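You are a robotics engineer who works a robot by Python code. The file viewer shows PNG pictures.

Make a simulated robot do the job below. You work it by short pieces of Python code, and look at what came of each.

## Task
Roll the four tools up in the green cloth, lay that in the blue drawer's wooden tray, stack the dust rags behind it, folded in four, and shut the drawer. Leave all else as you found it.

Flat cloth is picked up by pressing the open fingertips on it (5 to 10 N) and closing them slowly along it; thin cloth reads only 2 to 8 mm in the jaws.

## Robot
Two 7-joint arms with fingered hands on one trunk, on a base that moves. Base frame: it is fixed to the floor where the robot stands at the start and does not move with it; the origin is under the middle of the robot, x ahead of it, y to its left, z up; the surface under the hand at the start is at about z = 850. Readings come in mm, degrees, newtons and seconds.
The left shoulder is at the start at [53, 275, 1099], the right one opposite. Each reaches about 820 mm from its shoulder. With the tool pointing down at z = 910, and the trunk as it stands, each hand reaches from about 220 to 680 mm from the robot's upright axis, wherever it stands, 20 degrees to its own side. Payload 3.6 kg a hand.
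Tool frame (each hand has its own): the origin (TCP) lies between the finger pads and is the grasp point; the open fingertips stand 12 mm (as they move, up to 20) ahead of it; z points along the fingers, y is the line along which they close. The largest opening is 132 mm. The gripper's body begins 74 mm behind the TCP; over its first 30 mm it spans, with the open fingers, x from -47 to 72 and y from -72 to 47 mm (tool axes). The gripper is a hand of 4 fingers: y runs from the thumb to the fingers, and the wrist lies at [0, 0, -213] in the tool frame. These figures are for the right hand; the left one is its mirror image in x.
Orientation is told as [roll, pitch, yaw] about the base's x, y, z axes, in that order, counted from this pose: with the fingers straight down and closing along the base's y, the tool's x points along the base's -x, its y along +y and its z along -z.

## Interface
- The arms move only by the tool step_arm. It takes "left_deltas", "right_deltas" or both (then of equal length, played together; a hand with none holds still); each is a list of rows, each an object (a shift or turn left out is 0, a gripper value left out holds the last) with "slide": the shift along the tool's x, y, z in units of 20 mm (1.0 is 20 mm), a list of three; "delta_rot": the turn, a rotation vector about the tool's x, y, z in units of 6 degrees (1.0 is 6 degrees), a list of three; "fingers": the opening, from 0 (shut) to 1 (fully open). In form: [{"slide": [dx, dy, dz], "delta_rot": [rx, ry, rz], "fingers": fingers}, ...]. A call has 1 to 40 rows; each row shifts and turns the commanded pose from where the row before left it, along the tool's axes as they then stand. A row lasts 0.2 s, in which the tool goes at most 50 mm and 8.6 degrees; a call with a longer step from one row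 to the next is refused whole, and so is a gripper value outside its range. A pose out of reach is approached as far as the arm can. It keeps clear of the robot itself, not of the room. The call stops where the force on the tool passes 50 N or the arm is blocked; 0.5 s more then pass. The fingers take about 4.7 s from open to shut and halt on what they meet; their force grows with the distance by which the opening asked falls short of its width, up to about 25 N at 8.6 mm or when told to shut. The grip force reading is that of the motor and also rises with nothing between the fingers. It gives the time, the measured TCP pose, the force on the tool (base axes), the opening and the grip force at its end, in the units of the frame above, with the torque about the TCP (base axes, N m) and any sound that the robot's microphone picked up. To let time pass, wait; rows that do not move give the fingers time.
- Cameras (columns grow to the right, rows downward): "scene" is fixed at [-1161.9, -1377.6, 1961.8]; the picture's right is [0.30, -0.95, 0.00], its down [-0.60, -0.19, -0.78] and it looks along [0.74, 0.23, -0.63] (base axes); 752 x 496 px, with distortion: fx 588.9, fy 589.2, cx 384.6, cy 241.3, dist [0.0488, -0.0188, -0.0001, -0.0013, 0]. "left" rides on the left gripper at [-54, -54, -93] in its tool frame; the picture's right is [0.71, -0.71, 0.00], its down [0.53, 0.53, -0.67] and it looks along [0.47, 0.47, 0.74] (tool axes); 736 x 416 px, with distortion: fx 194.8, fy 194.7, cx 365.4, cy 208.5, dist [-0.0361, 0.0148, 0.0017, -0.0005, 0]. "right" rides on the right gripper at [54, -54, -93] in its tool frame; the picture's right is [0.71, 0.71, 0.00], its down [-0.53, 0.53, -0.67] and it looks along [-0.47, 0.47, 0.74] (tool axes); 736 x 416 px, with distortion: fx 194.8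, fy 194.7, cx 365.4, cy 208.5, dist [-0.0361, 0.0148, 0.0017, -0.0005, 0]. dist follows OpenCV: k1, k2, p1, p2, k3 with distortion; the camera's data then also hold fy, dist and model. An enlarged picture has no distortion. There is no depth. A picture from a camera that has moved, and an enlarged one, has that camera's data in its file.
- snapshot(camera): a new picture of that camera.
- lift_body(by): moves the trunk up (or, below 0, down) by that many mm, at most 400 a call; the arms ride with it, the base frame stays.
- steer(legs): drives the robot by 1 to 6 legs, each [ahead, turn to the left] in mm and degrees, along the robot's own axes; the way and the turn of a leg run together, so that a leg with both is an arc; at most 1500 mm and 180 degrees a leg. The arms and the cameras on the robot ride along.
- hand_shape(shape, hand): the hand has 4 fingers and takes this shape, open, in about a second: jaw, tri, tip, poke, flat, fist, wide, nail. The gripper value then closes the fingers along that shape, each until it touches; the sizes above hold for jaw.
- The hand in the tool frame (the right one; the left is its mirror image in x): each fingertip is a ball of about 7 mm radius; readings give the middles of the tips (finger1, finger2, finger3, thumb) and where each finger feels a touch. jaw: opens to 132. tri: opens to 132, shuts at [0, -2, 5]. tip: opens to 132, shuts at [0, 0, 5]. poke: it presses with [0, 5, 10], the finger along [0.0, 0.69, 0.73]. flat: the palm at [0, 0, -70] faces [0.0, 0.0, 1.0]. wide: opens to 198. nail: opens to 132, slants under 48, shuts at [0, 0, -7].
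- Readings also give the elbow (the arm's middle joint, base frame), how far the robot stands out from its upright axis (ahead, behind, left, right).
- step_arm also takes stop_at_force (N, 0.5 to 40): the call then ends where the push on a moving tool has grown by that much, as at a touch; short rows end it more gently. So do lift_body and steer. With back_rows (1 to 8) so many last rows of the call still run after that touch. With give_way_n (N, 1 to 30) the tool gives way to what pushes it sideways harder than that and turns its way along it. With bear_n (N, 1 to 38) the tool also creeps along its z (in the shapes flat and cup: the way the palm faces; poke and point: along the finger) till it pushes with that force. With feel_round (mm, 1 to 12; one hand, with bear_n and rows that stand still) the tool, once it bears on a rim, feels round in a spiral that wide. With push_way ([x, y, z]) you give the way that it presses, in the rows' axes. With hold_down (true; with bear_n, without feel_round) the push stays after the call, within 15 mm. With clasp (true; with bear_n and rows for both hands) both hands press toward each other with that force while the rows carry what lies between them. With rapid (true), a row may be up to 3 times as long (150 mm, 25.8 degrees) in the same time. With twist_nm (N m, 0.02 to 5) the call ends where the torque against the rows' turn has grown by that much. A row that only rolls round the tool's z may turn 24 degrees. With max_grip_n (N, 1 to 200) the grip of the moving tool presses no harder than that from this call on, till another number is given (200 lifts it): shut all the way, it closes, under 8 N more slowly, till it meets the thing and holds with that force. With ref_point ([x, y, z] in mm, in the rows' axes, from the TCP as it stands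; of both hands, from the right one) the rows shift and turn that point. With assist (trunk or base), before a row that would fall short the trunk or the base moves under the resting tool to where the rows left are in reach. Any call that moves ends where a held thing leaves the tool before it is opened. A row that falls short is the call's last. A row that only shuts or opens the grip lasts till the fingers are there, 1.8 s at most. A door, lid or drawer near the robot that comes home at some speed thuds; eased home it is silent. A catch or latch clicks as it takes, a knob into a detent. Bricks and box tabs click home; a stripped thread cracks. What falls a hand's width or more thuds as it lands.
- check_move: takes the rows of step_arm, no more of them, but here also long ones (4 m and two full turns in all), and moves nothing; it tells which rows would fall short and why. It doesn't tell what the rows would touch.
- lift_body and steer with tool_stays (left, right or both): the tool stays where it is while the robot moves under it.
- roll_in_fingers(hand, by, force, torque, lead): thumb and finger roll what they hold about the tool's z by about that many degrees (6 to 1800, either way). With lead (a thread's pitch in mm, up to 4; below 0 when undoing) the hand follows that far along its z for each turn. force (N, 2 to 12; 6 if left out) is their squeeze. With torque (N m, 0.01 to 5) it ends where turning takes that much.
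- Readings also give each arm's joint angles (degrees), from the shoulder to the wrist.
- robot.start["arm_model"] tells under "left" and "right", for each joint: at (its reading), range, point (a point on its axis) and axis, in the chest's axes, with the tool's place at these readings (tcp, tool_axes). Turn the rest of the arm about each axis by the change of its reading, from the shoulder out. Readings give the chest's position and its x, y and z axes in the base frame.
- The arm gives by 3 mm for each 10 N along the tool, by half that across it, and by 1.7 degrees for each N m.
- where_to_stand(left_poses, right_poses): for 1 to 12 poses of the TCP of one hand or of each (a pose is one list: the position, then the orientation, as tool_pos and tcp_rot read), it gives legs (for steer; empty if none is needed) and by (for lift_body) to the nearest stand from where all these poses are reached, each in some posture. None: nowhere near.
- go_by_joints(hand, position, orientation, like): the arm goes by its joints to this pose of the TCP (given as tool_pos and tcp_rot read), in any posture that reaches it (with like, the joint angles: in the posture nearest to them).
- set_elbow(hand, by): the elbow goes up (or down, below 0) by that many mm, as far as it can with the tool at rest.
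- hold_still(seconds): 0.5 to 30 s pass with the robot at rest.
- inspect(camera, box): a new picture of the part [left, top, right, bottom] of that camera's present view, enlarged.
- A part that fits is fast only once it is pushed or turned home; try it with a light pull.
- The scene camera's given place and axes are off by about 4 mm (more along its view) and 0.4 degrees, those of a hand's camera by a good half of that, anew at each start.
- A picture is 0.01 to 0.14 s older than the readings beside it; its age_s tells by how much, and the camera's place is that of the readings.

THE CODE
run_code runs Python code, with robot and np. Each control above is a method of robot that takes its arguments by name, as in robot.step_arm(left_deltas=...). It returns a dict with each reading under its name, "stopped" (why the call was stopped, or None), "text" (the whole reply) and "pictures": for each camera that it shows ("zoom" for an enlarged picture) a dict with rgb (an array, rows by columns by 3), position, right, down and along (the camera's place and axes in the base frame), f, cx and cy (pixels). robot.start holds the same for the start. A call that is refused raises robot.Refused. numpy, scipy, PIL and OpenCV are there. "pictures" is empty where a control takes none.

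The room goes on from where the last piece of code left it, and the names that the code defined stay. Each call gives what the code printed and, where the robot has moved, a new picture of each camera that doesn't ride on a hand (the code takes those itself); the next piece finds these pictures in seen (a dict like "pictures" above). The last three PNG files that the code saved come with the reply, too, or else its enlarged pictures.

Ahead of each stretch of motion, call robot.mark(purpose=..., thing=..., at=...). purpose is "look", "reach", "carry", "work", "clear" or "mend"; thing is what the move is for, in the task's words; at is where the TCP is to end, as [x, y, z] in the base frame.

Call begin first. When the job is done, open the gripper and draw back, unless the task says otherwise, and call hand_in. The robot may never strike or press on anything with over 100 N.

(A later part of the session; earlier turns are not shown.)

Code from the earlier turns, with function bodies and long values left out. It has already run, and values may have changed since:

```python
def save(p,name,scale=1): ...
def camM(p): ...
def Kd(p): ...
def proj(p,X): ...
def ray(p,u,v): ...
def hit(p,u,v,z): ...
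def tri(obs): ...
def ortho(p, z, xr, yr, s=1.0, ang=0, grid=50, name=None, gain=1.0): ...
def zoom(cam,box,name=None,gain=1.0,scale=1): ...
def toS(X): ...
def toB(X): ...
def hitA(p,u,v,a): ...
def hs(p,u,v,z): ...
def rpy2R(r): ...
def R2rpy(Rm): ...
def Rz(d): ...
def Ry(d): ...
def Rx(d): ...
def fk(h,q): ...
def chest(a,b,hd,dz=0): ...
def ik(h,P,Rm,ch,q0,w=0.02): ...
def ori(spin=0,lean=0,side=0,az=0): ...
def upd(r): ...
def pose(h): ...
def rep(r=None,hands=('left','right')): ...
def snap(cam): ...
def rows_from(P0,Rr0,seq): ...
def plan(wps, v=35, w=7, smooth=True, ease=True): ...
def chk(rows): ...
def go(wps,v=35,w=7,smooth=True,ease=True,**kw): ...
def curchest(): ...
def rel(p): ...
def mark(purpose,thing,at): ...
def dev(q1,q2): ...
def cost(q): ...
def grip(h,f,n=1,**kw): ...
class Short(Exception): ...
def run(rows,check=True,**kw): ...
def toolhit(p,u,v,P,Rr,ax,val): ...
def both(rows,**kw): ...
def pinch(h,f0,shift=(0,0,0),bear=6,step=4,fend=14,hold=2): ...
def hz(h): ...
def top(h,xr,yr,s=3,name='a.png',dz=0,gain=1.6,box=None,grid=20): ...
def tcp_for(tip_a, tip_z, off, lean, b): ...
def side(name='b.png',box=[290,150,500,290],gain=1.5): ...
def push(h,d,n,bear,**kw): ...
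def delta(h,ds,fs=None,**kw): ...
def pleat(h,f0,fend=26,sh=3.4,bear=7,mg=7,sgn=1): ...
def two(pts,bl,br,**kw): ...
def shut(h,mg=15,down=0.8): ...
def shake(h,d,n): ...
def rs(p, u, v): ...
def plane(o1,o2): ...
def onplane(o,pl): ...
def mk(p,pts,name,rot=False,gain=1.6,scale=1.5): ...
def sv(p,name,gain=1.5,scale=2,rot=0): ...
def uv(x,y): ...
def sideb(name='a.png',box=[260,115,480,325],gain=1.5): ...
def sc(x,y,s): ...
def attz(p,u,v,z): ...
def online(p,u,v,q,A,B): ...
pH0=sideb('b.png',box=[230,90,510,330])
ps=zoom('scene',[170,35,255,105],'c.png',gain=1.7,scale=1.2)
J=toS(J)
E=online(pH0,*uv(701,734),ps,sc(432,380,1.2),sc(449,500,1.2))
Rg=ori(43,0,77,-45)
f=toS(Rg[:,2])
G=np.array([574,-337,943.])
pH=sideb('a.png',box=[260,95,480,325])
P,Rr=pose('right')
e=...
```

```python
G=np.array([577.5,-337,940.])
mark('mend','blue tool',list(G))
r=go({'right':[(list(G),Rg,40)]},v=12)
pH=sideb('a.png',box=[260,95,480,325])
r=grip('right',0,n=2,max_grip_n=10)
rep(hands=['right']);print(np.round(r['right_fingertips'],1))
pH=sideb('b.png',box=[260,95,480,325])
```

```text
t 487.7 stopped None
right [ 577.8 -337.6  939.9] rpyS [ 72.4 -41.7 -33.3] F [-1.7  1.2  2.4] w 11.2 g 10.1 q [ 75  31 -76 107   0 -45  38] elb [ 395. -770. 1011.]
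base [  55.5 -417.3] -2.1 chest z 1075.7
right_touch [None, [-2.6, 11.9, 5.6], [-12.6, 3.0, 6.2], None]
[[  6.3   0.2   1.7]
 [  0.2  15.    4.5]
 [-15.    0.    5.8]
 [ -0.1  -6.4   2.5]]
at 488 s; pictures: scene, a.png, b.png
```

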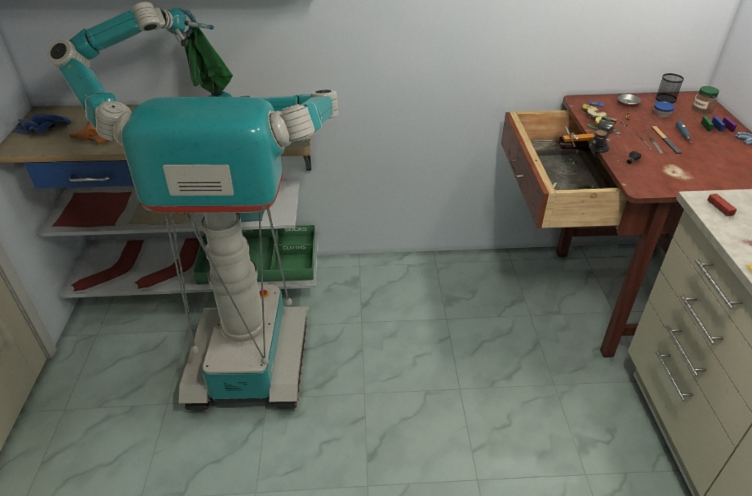

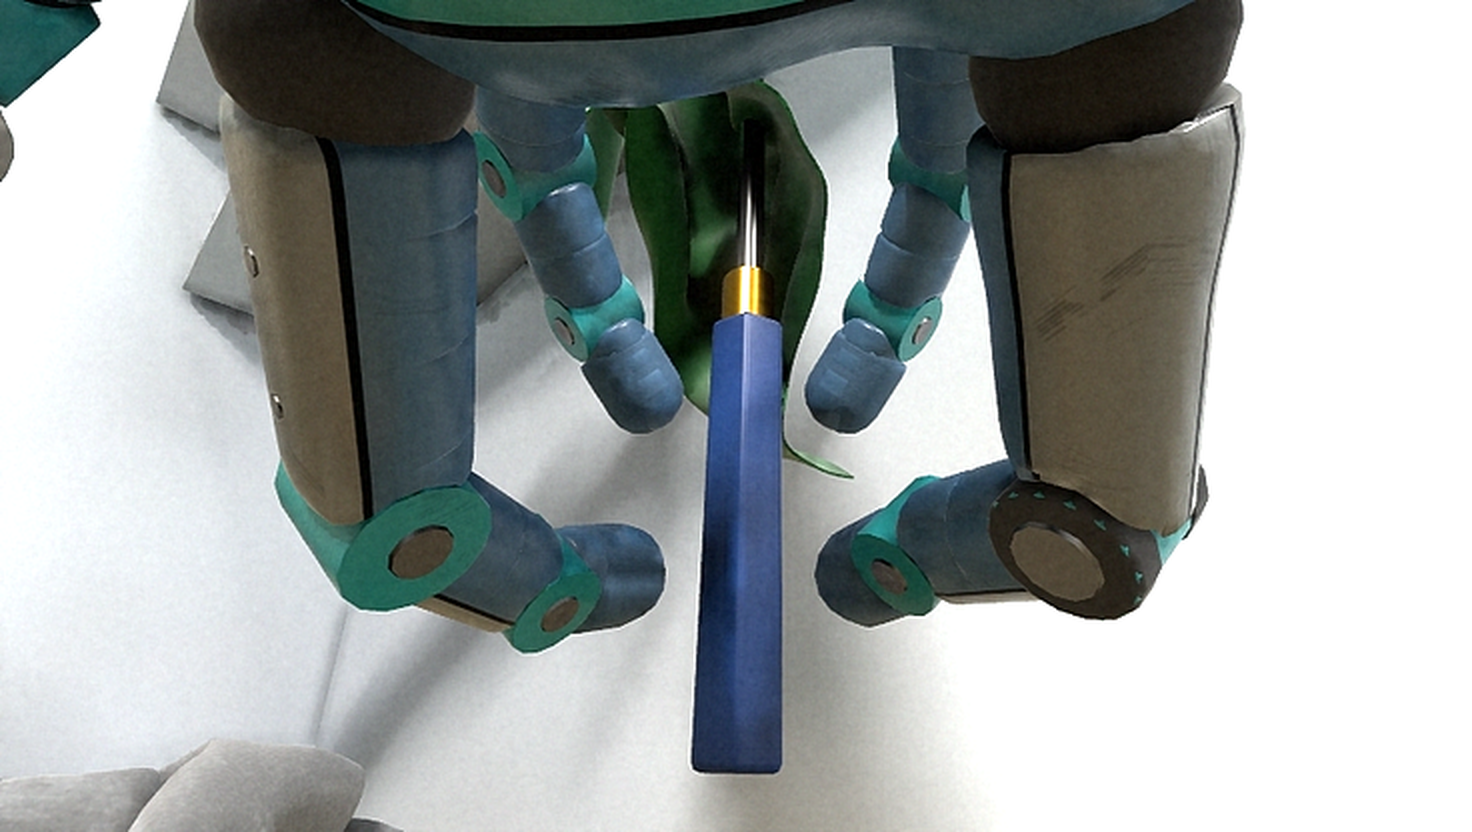

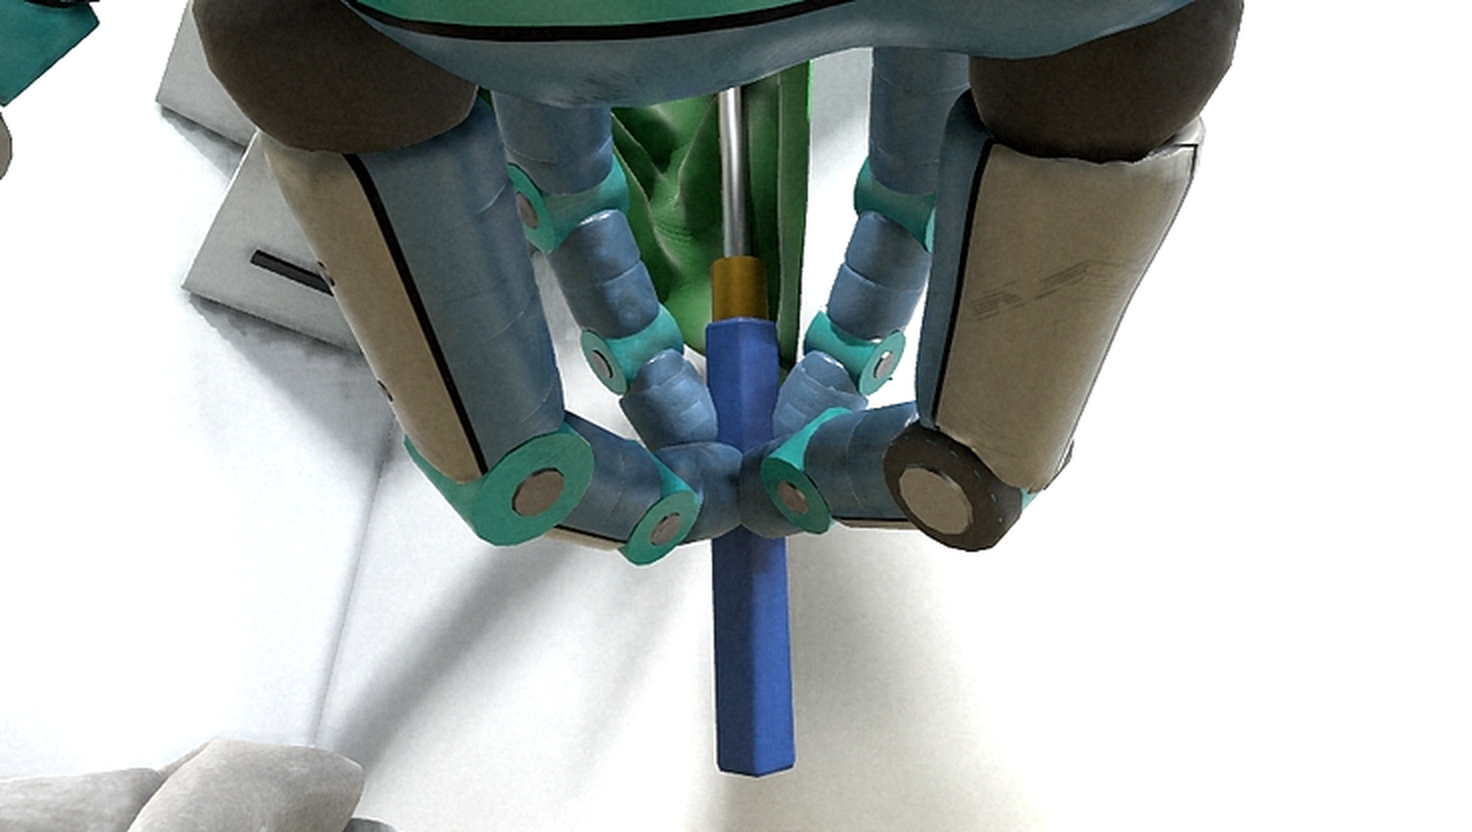

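```python
mark('mend','blue tool',[475,-490,920])
r=go({'right':[([560,-360,930],ori(44,0,45,-45),None),([475,-490,918],ori(45,0,18,-42),None)]},v=12,w=4)
rep();print(np.round(r['right_fingertips'],1))
pH=sideb('b.png',box=[230,90,510,330])
ps=zoom('scene',[170,35,275,115],'c.png',gain=1.7,scale=1.2)
```

```text
t 494.0 stopped None
left [ 574.7 -320.3 1232.1] rpyS [  67.8   -0.1 -120.3] F [ 1.6 -0.7 -0.1] w 7.6 g 24.9 q [ 99  64 -48 117  67 -69  55] elb [ 357.   40. 1197.]
right [ 475.3 -490.2  917.3] rpyS [ 13.4 -12.8   1.6] F [-1.   0.6  0.6] w 10.8 g 10.0 q [107  49 -91 117  91 -58  -4] elb [ 373. -813. 1200.]
base [  55.5 -417.3] -2.1 chest z 1075.2
right_touch [None, [-2.9, 12.1, 5.1], [-12.8, 3.5, 6.2], None]
[[  6.3   0.2   1.7]
 [ -0.3  14.7   5.4]
 [-15.    0.    5.8]
 [ -0.1  -6.4   2.5]]
at 496 s; pictures: scene, b.png, c.png
```

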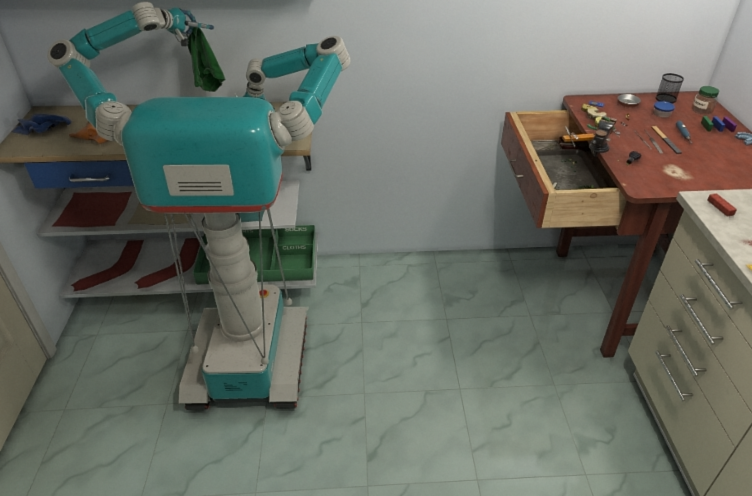

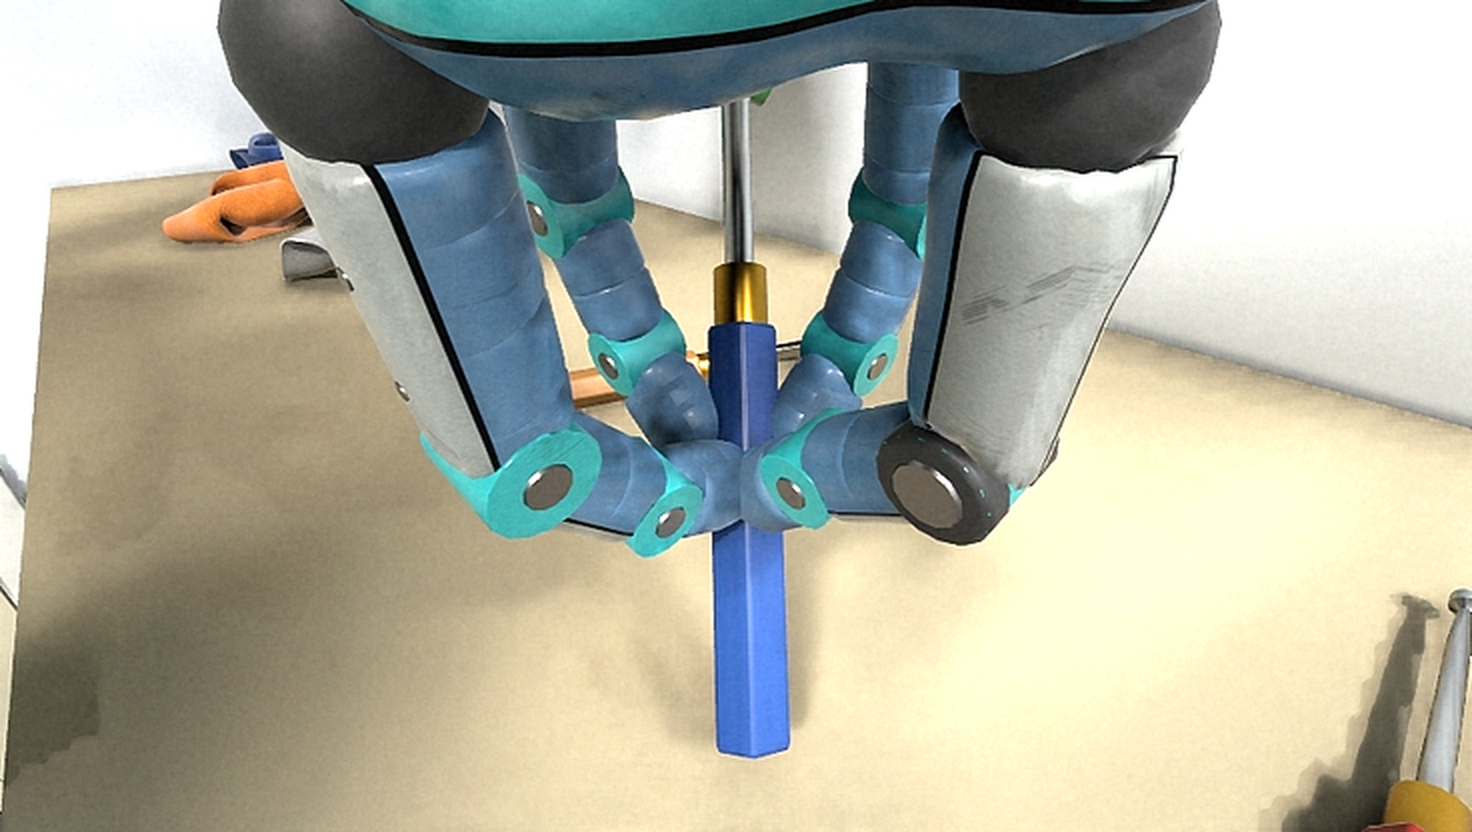

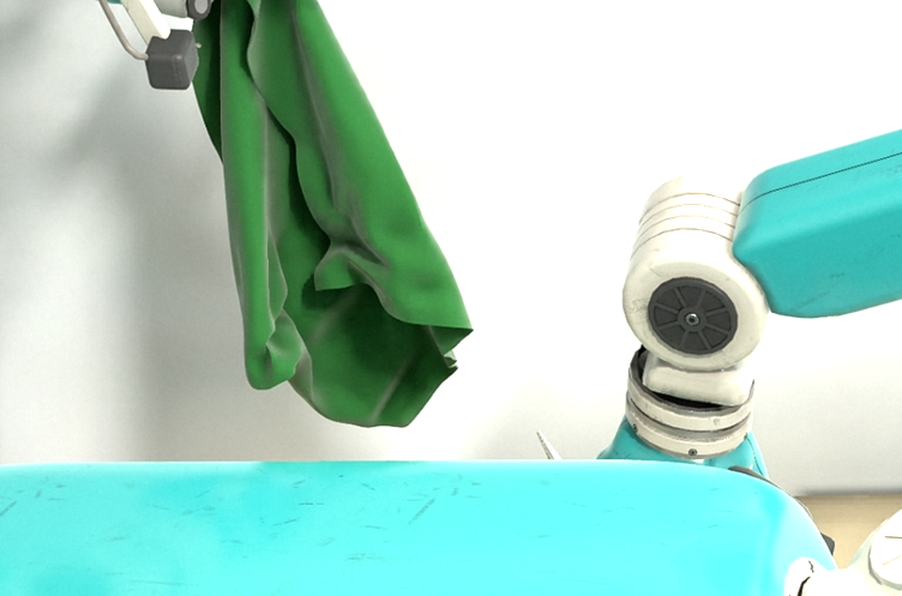

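```python
mark('mend','blue tool',[520,-558,868])
r=go({'right':[([510,-552,912],ori(45,0,-15,-85),None),([520,-558,888],ori(45,0,-30,-90),None)]},v=20,w=6)
r=delta('right',[[0,0,-3]]*9,stop_at_force=3)
rep(hands=['right'])
p=snap('right');sv(p,'b.png',rot=180,gain=1.3)
```

```text
t 501.7 stopped stopped in row 7 (right hand): the force on the tool changed by as much as was asked; the commanded pose now lies on the row's line, as far along as the tool got
right [ 519.9 -558.   872.9] rpyS [-22.4  20.7 -49.3] F [0.4 0.4 0.3] w 11.2 g 9.6 q [ 98  31 -97  63 129 -96  -1] elb [ 411. -737. 1130.]
base [  55.5 -417.3] -2.1 chest z 1075.8
right_touch [None, [-2.7, 11.4, 6.2], [-13.3, 2.9, 5.9], None]
at 502 s; pictures: scene, b.png
```

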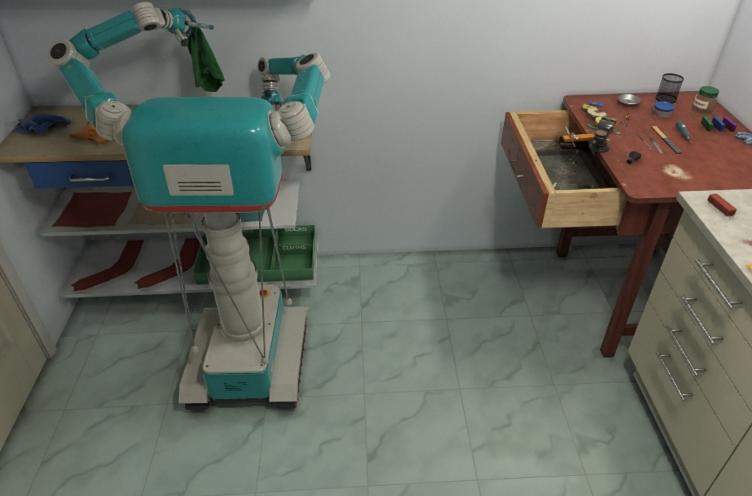

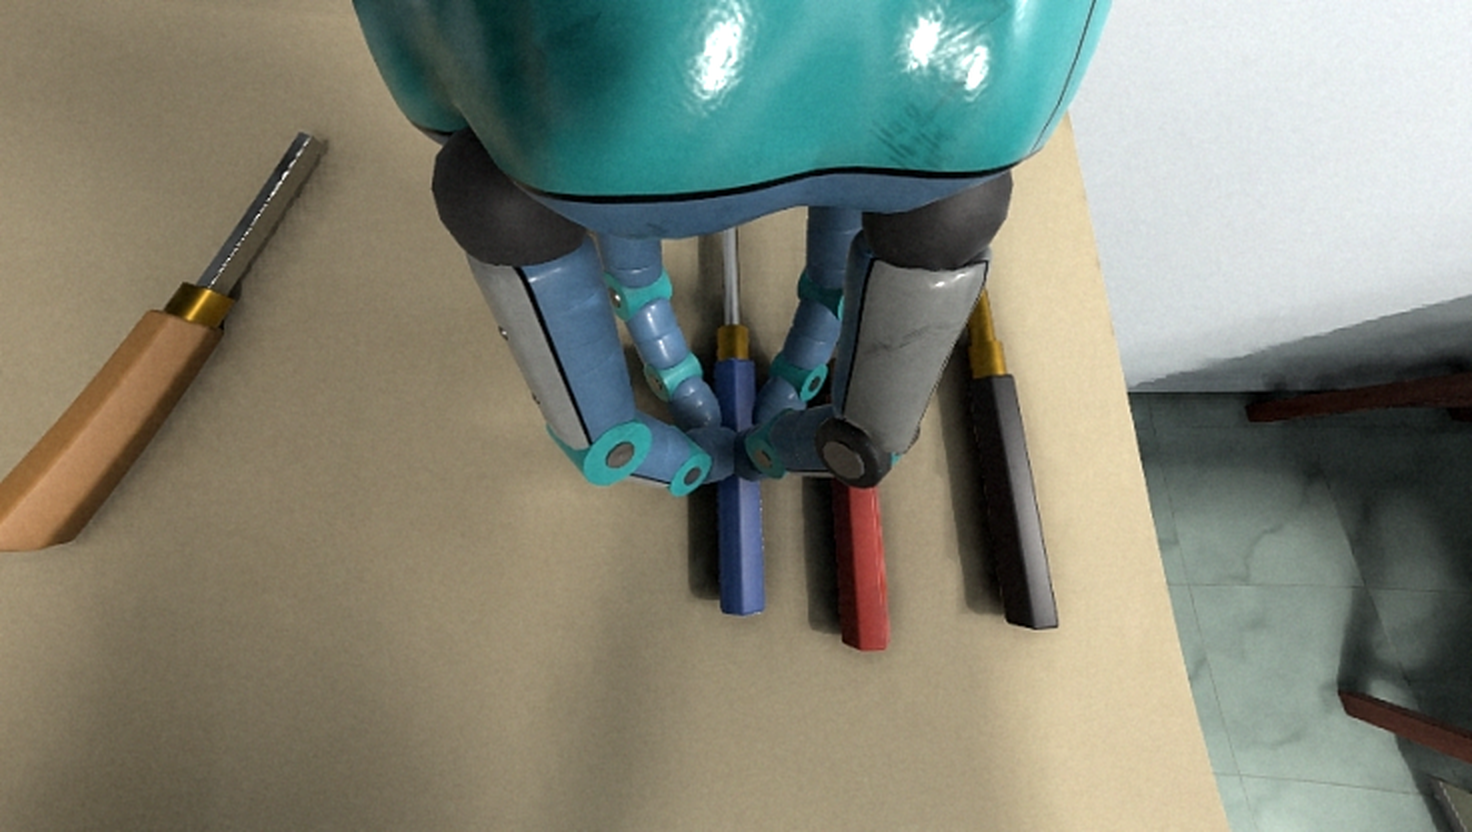

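```python
Jo=hs(p,*uv(186,322),860);To=hs(p,*uv(311,137),858);print(Jo,To)
do=(To-Jo);do[2]=0;do/=np.linalg.norm(do);ang=np.degrees(np.arctan2(do[1],do[0]));print(ang)
Go=Jo-24*do
r=grip('right',32)
mark('mend','orange tool',[Go[0],Go[1],866])
r=go({'left':[(None,None,None),([560,-250,1232],ori(180,0,-68,45),None),([550,-215,1232],ori(180,0,-68,40),None)],
      'right':[([522,-556,915],None,40),([Go[0]-5,Go[1]-40,925],ori(-45+ang,0,0),42),([Go[0],Go[1],905],ori(-45+ang),42)]},v=22,w=6)
rep()
p=top('right',(440,680),(-460,-260),s=4,name='b.png',dz=7,gain=1.3)
ps=zoom('scene',[140,15,245,105],'c.png',gain=1.7,scale=1.2)
```

```text
[ 562.5 -355.6  860. ] [ 646.6 -379.   858. ]
-15.55771503196419
t 506.3 stopped None
left [ 550.1 -216.  1231.9] rpyS [  68.1    0.  -139.7] F [ 1.7 -0.7 -0.2] w 7.6 g 25.1 q [ 78  86 -32 113 108 -51   9] elb [ 266.  129. 1163.]
right [ 539.7 -349.8  903.6] rpyS [ -0.4  -0.1 -60.7] F [-0.3  0.3  0.4] w 41.0 g 0.2 q [113   8 -98  56 119 -77  34] elb [ 389. -591. 1172.]
base [  55.5 -417.3] -2.1 chest z 1076.2
at 508 s; pictures: scene, b.png, c.png
```

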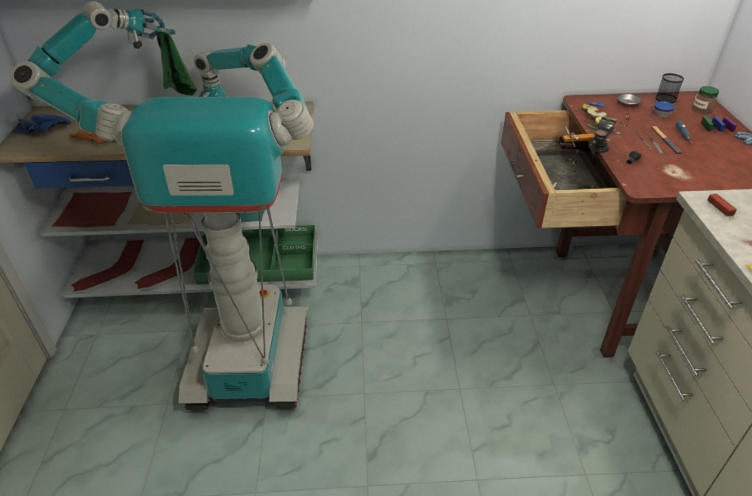

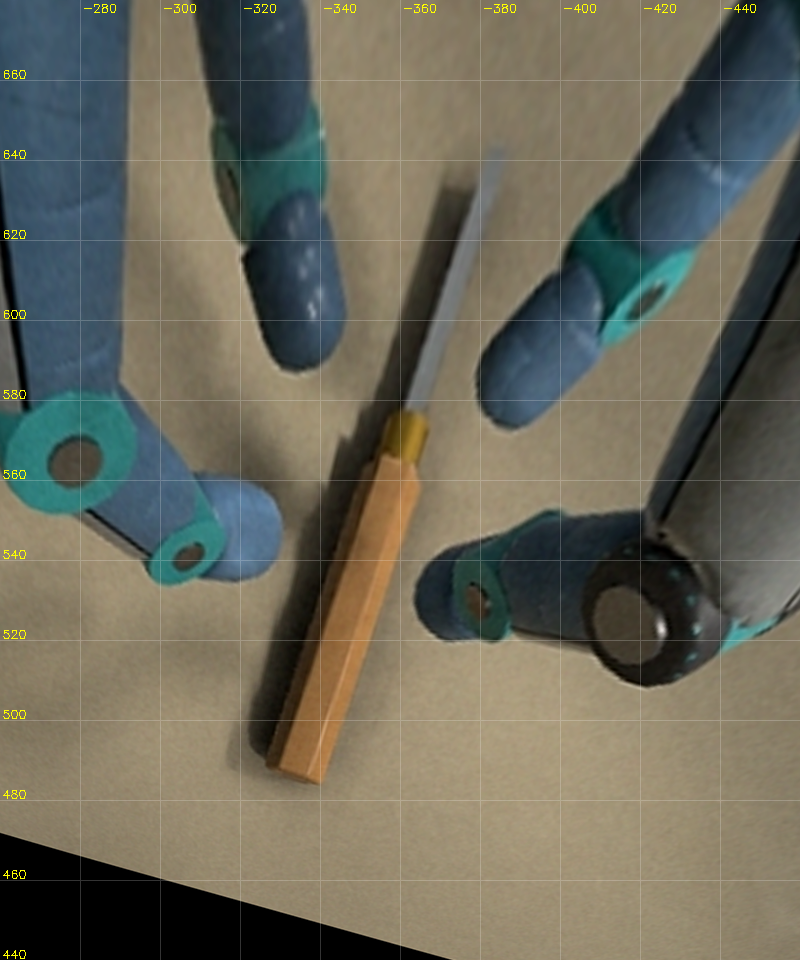

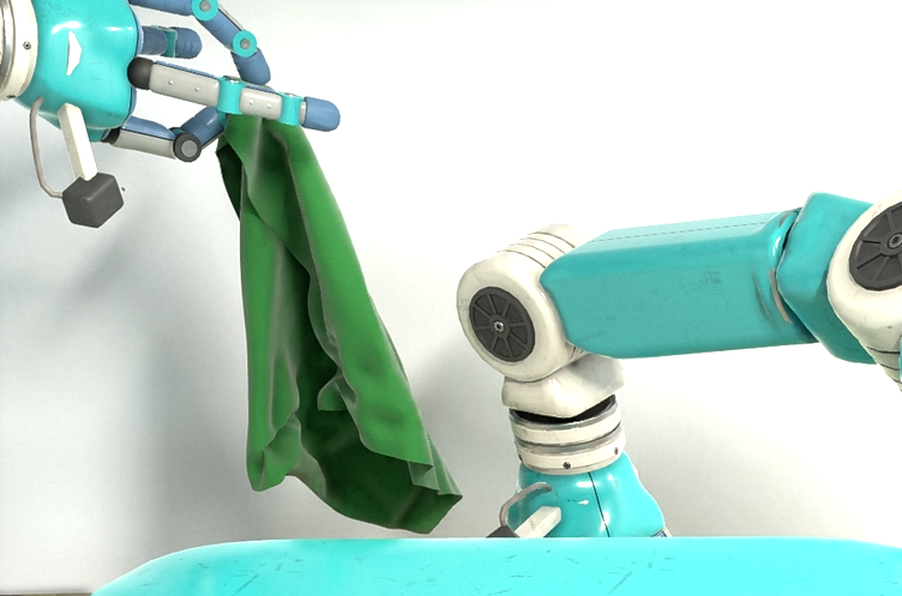

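```python
r=go({'right':[([540,-351,873],None,40)]},v=16)
r=delta('right',[[0,0,-3]]*5,stop_at_force=3)
r=grip('right',0,n=2,max_grip_n=9)
rep(hands=['right']);print(np.round(r['right_fingertips'],1))
t=r['right_touch']
if t and sum(x is not None for x in t)>=2:
    mark('mend','orange tool',[522,-520,866])
    z0=toS(r['right_tool_pos'])[2]
    r=go({'right':[([540,-356,895],None,None),([522,-515,897],ori(-45),None),([522,-520,z0+7],ori(-45),None)]},v=20,w=6)
    r=delta('right',[[0,0,-3]]*4,stop_at_force=3)
    rep(hands=['right'])
p=snap('right');sv(p,'b.png',rot=180,gain=1.3)
```

```text
t 516.3 stopped None
right [ 539.8 -350.5  866.1] rpyS [ -0.4   0.  -60.7] F [-0.5  0.5  1.2] w 18.0 g 9.1 q [110   6 -98  56 117 -74  35] elb [ 393. -590. 1150.]
base [  55.5 -417.3] -2.1 chest z 1076.2
right_touch [[14.1, -2.9, 6.2], [-2.9, 12.7, 5.1], [-11.5, 2.6, 3.7], [2.9, -12.3, 5.3]]
[[ 17.1  -0.5   5.1]
 [  0.   16.    5.5]
 [-14.9   0.2   5.5]
 [ -0.4 -14.8   5.1]]
t 520.7 stopped stopped in row 4 (right hand): the force on the tool changed by as much as was asked; the commanded pose now lies on the row's line, as far along as the tool got
right [ 522.2 -519.8  866.3] rpyS [ -0.1  -0.3 -45. ] F [-0.2  0.3  0.7] w 18.4 g 9.2 q [ 107   38 -101   94  108  -67   24] elb [ 395. -759. 1185.]
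base [  55.5 -417.3] -2.1 chest z 1076.4
right_touch [[13.8, -3.5, 5.4], [-2.8, 13.3, 5.1], [-11.4, 4.0, 4.0], [2.4, -11.6, 4.0]]
at 521 s; pictures: scene, b.png
```

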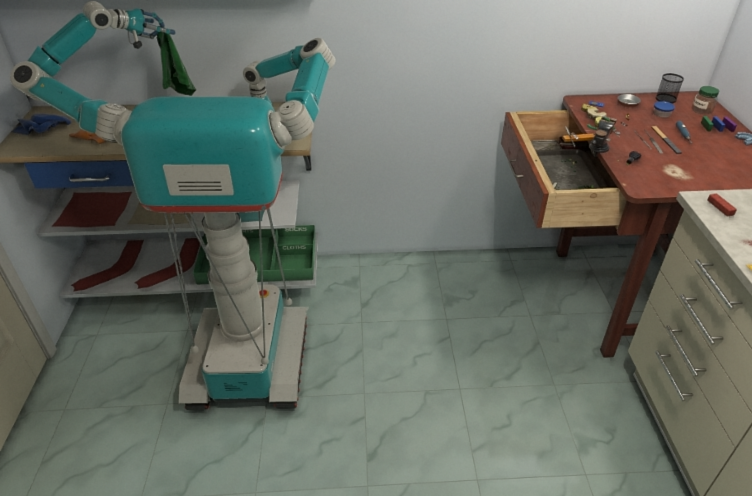

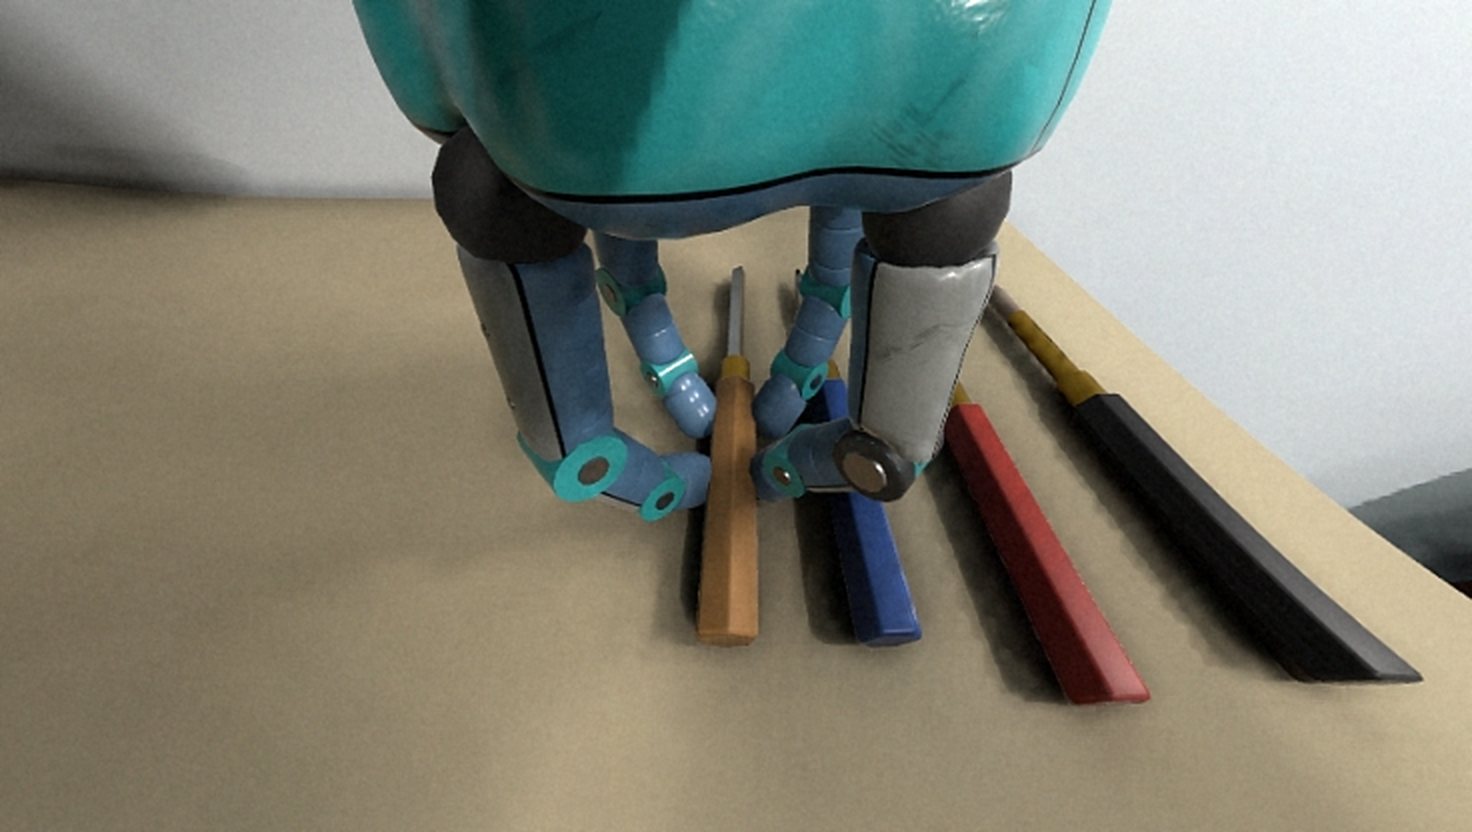

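```python
r=grip('right',32)
mark('mend','green cloth',[480,-370,1020])
r=go({'right':[([520,-518,915],None,45),([495,-450,985],ori(30,0,35,-35),45),([485,-365,1020],ori(88,0,75,-30),45)]},v=24,w=7)
r=upd(robot.hand_shape(shape='tip',hand='right'))
rep()
pH0=sideb('b.png',box=[230,90,510,330])
ps=zoom('scene',[145,40,225,105],'c.png',gain=1.9,scale=1.6)
```

```text
t 527.7 stopped None
left [ 550.  -216.1 1231.8] rpyS [  68.1    0.  -139.7] F [ 1.8 -0.7  0.3] w 7.6 g 25.1 q [ 78  86 -32 113 108 -51   9] elb [ 267.  129. 1164.]
right [ 483.7 -366.3 1020.1] rpyS [  8.2 -75.   51.4] F [-1.8  1.1  2.2] w 127.4 g 0.1 q [ 94  48 -85 128   9 -35   4] elb [ 382. -827. 1140.]
base [  55.5 -417.3] -2.1 chest z 1076.3
at 528 s; pictures: scene, b.png, c.png
```

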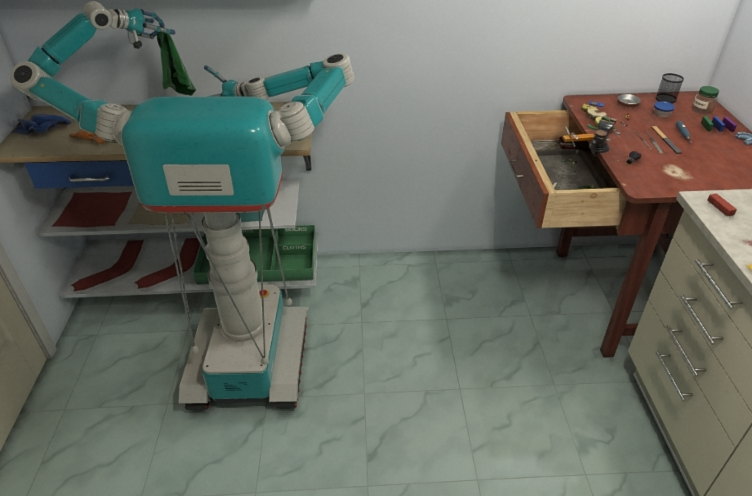

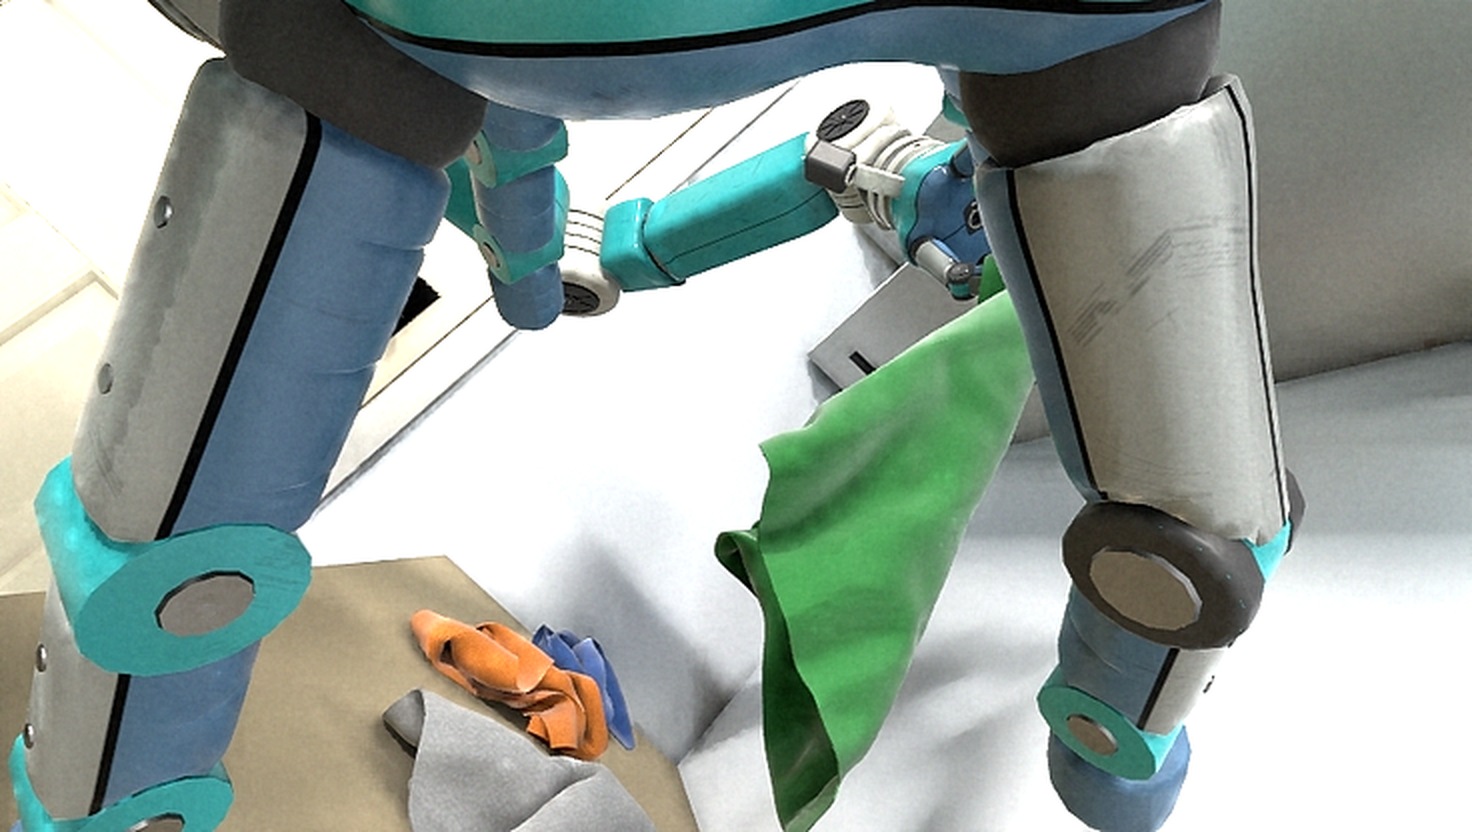

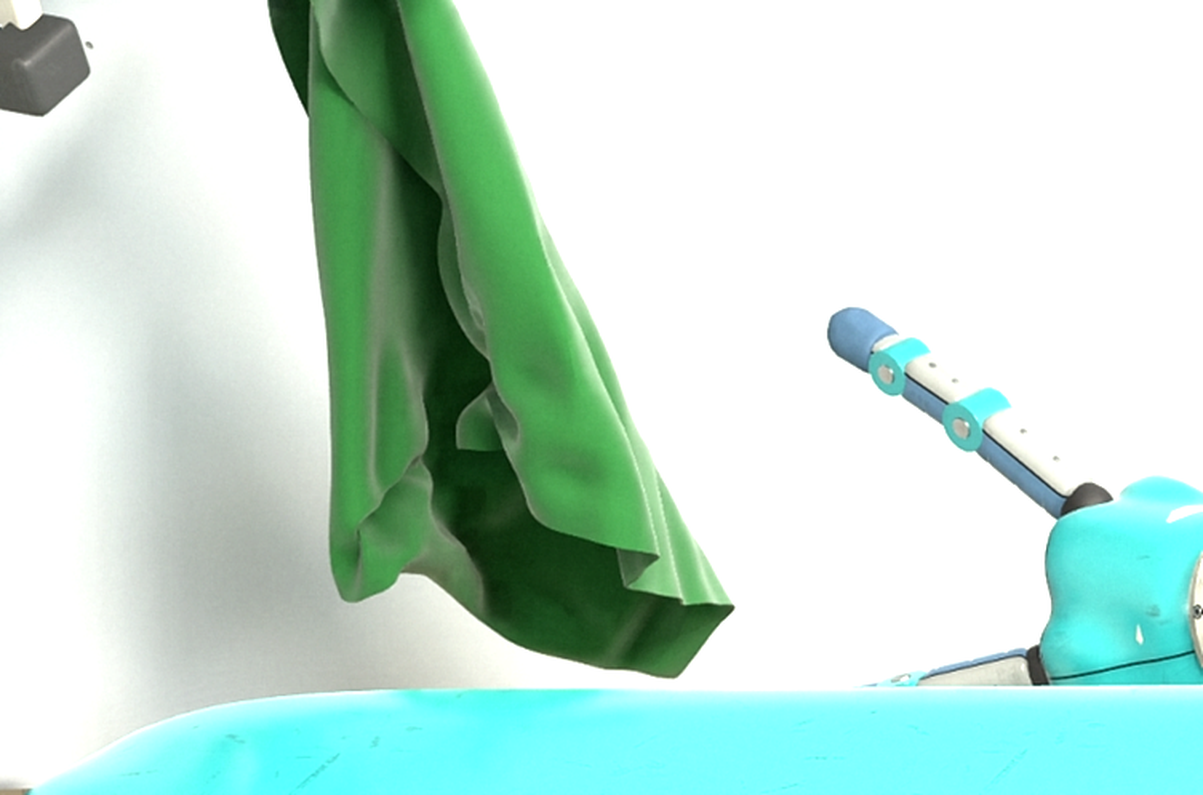

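```python
def poly(pts,n=12):
    pts=np.array(pts,float);return np.vstack([np.linspace(a,b,n,endpoint=False) for a,b in zip(pts[:-1],pts[1:])]+[pts[-1:]])
eR=poly([(880,368),(820,405),(805,425),(760,445),(770,475),(757,530),(775,590),(795,670),(825,720),(838,780),(810,830)])
for q in [(440,190),(490,360),(495,385),(457,448),(500,450),(540,525),(600,542),(655,555),(735,606)]:
    res=[(tri([(pH0,*uv(*x)),(ps,*sc(*q,1.6))]),x) for x in eR]
    (X,e),x=min(res,key=lambda t:t[0][1][0]);print(q,x.round(),toS(X).round(),round(e[0],1))
X,e=tri([(pH0,*uv(722,545)),(ps,*sc(350,595,1.6))]);print('IL',toS(X).round(),e)
pl=snap('left');sv(pl,'a.png',gain=2)
```

```text
(440, 190) [880. 368.] [ 515. -229. 1132.] 11.5
(490, 360) [845. 390.] [ 503. -243. 1096.] 0.1
(495, 385) [830. 399.] [ 501. -243. 1089.] 0.4
(457, 448) [786. 433.] [ 499. -228. 1071.] 0.4
(500, 450) [794. 430.] [ 499. -241. 1070.] 0.3
(540, 525) [766. 493.] [ 507. -245. 1043.] 0.2
(600, 542) [765. 498.] [ 505. -262. 1038.] 0.2
(655, 555) [765. 498.] [ 503. -278. 1035.] 0.1
(735, 606) [833. 788.] [ 576. -278.  985.] 0.0
IL [ 514. -183. 1023.] [3.168288032786932, 3.168288032787026]
at 528 s; pictures: a.png
```

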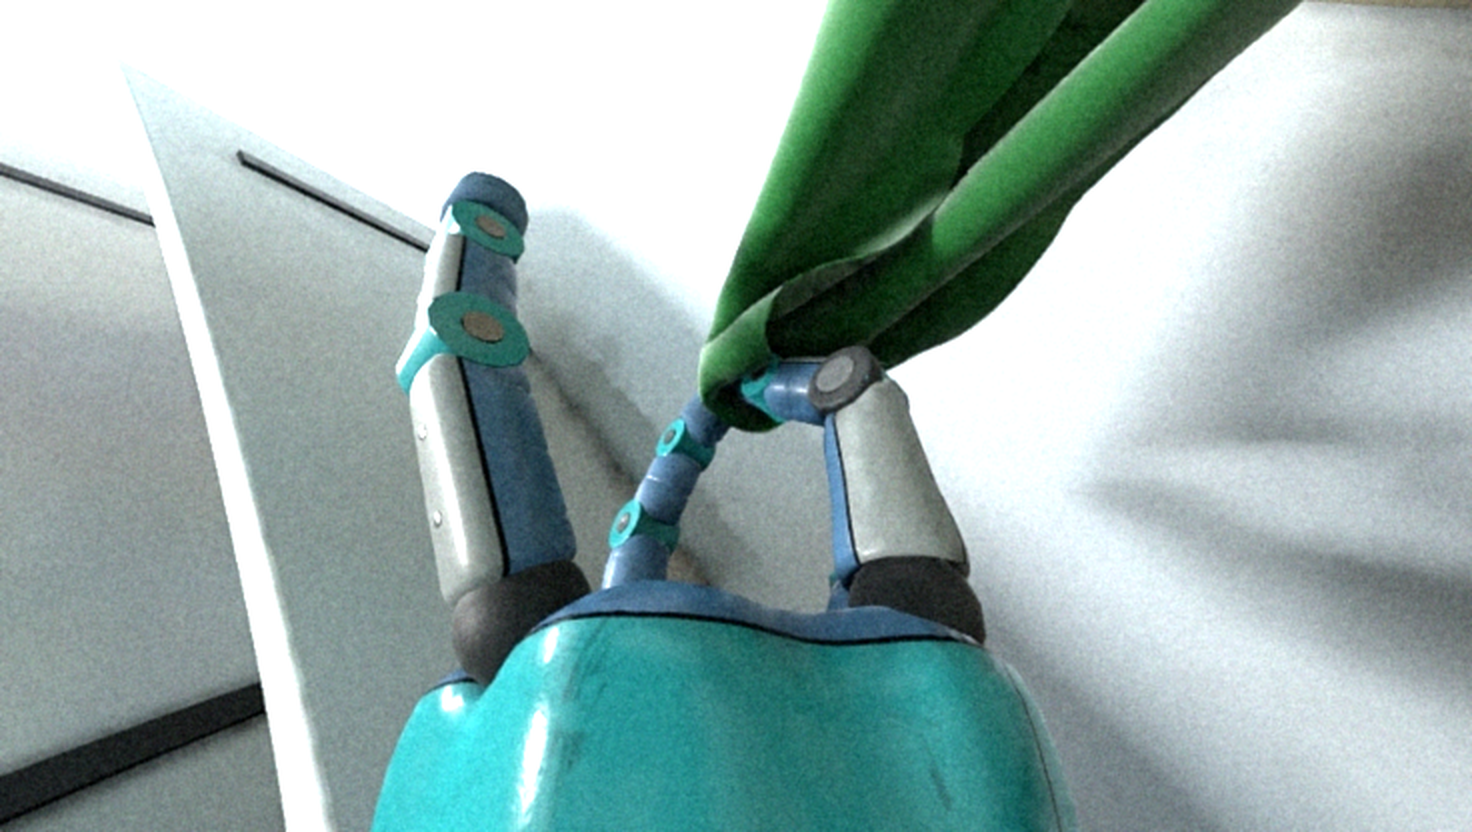

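```python
print(np.round(robot.start['arm_model']['left']['range']),np.round(robot.start['arm_model']['right']['range']))
wp={'left':[([548,-235,1185],ori(230,0,-50,40),None),([545,-255,1140],ori(180+115,0,-35,40),None)]}
rows=plan(wp,v=22,w=7);print(robot.check_move(**rows)['text'][:400])
```

```text
[[ -66.  170.]
 [ -23.  147.]
 [-147.  147.]
 [   2.  144.]
 [-164.  164.]
 [-115.  115.]
 [-172.  172.]] [[ -66.  170.]
 [ -23.  147.]
 [-147.  147.]
 [   2.  144.]
 [-164.  164.]
 [-115.  115.]
 [-172.  172.]]
every row is in reach
left fingertips at the last pose, as now bent (base frame): [[665.0, -49.0, 1176.0], [600.0, -46.0, 1139.0], [536.0, -49.0, 1097.0], [600.0, -57.0, 1139.0]]
at 528 s; pictures: scene
```

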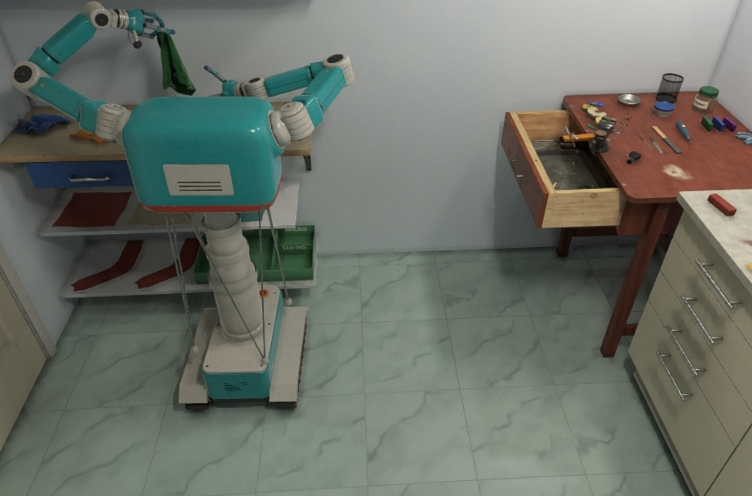

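```python
mark('mend','green cloth',[545,-255,1140])
wp['right']=[([470,-380,1005],None,70),([465,-385,995],None,40)]
r=go(wp,v=22,w=7)
rep()
pH0=sideb('b.png',box=[230,90,510,330])
ps=zoom('scene',[150,45,240,110],'c.png',gain=1.9,scale=1.6)
```

```text
t 532.0 stopped None
left [ 545.1 -254.5 1139.7] rpyS [-16.5 -31.4 -20.6] F [ 1.7 -0.6  0. ] w 7.6 g 24.7 q [ 98  72 -55 106 107 -77 129] elb [ 332.   67. 1199.]
right [ 466.3 -385.   995.7] rpyS [  8.2 -75.   51.5] F [-1.7  1.3  2.4] w 39.2 g 0.1 q [ 89  51 -86 133   3 -38   4] elb [ 375. -845. 1119.]
base [  55.4 -417.3] -2.1 chest z 1075.8
at 534 s; pictures: scene, b.png, c.png
```

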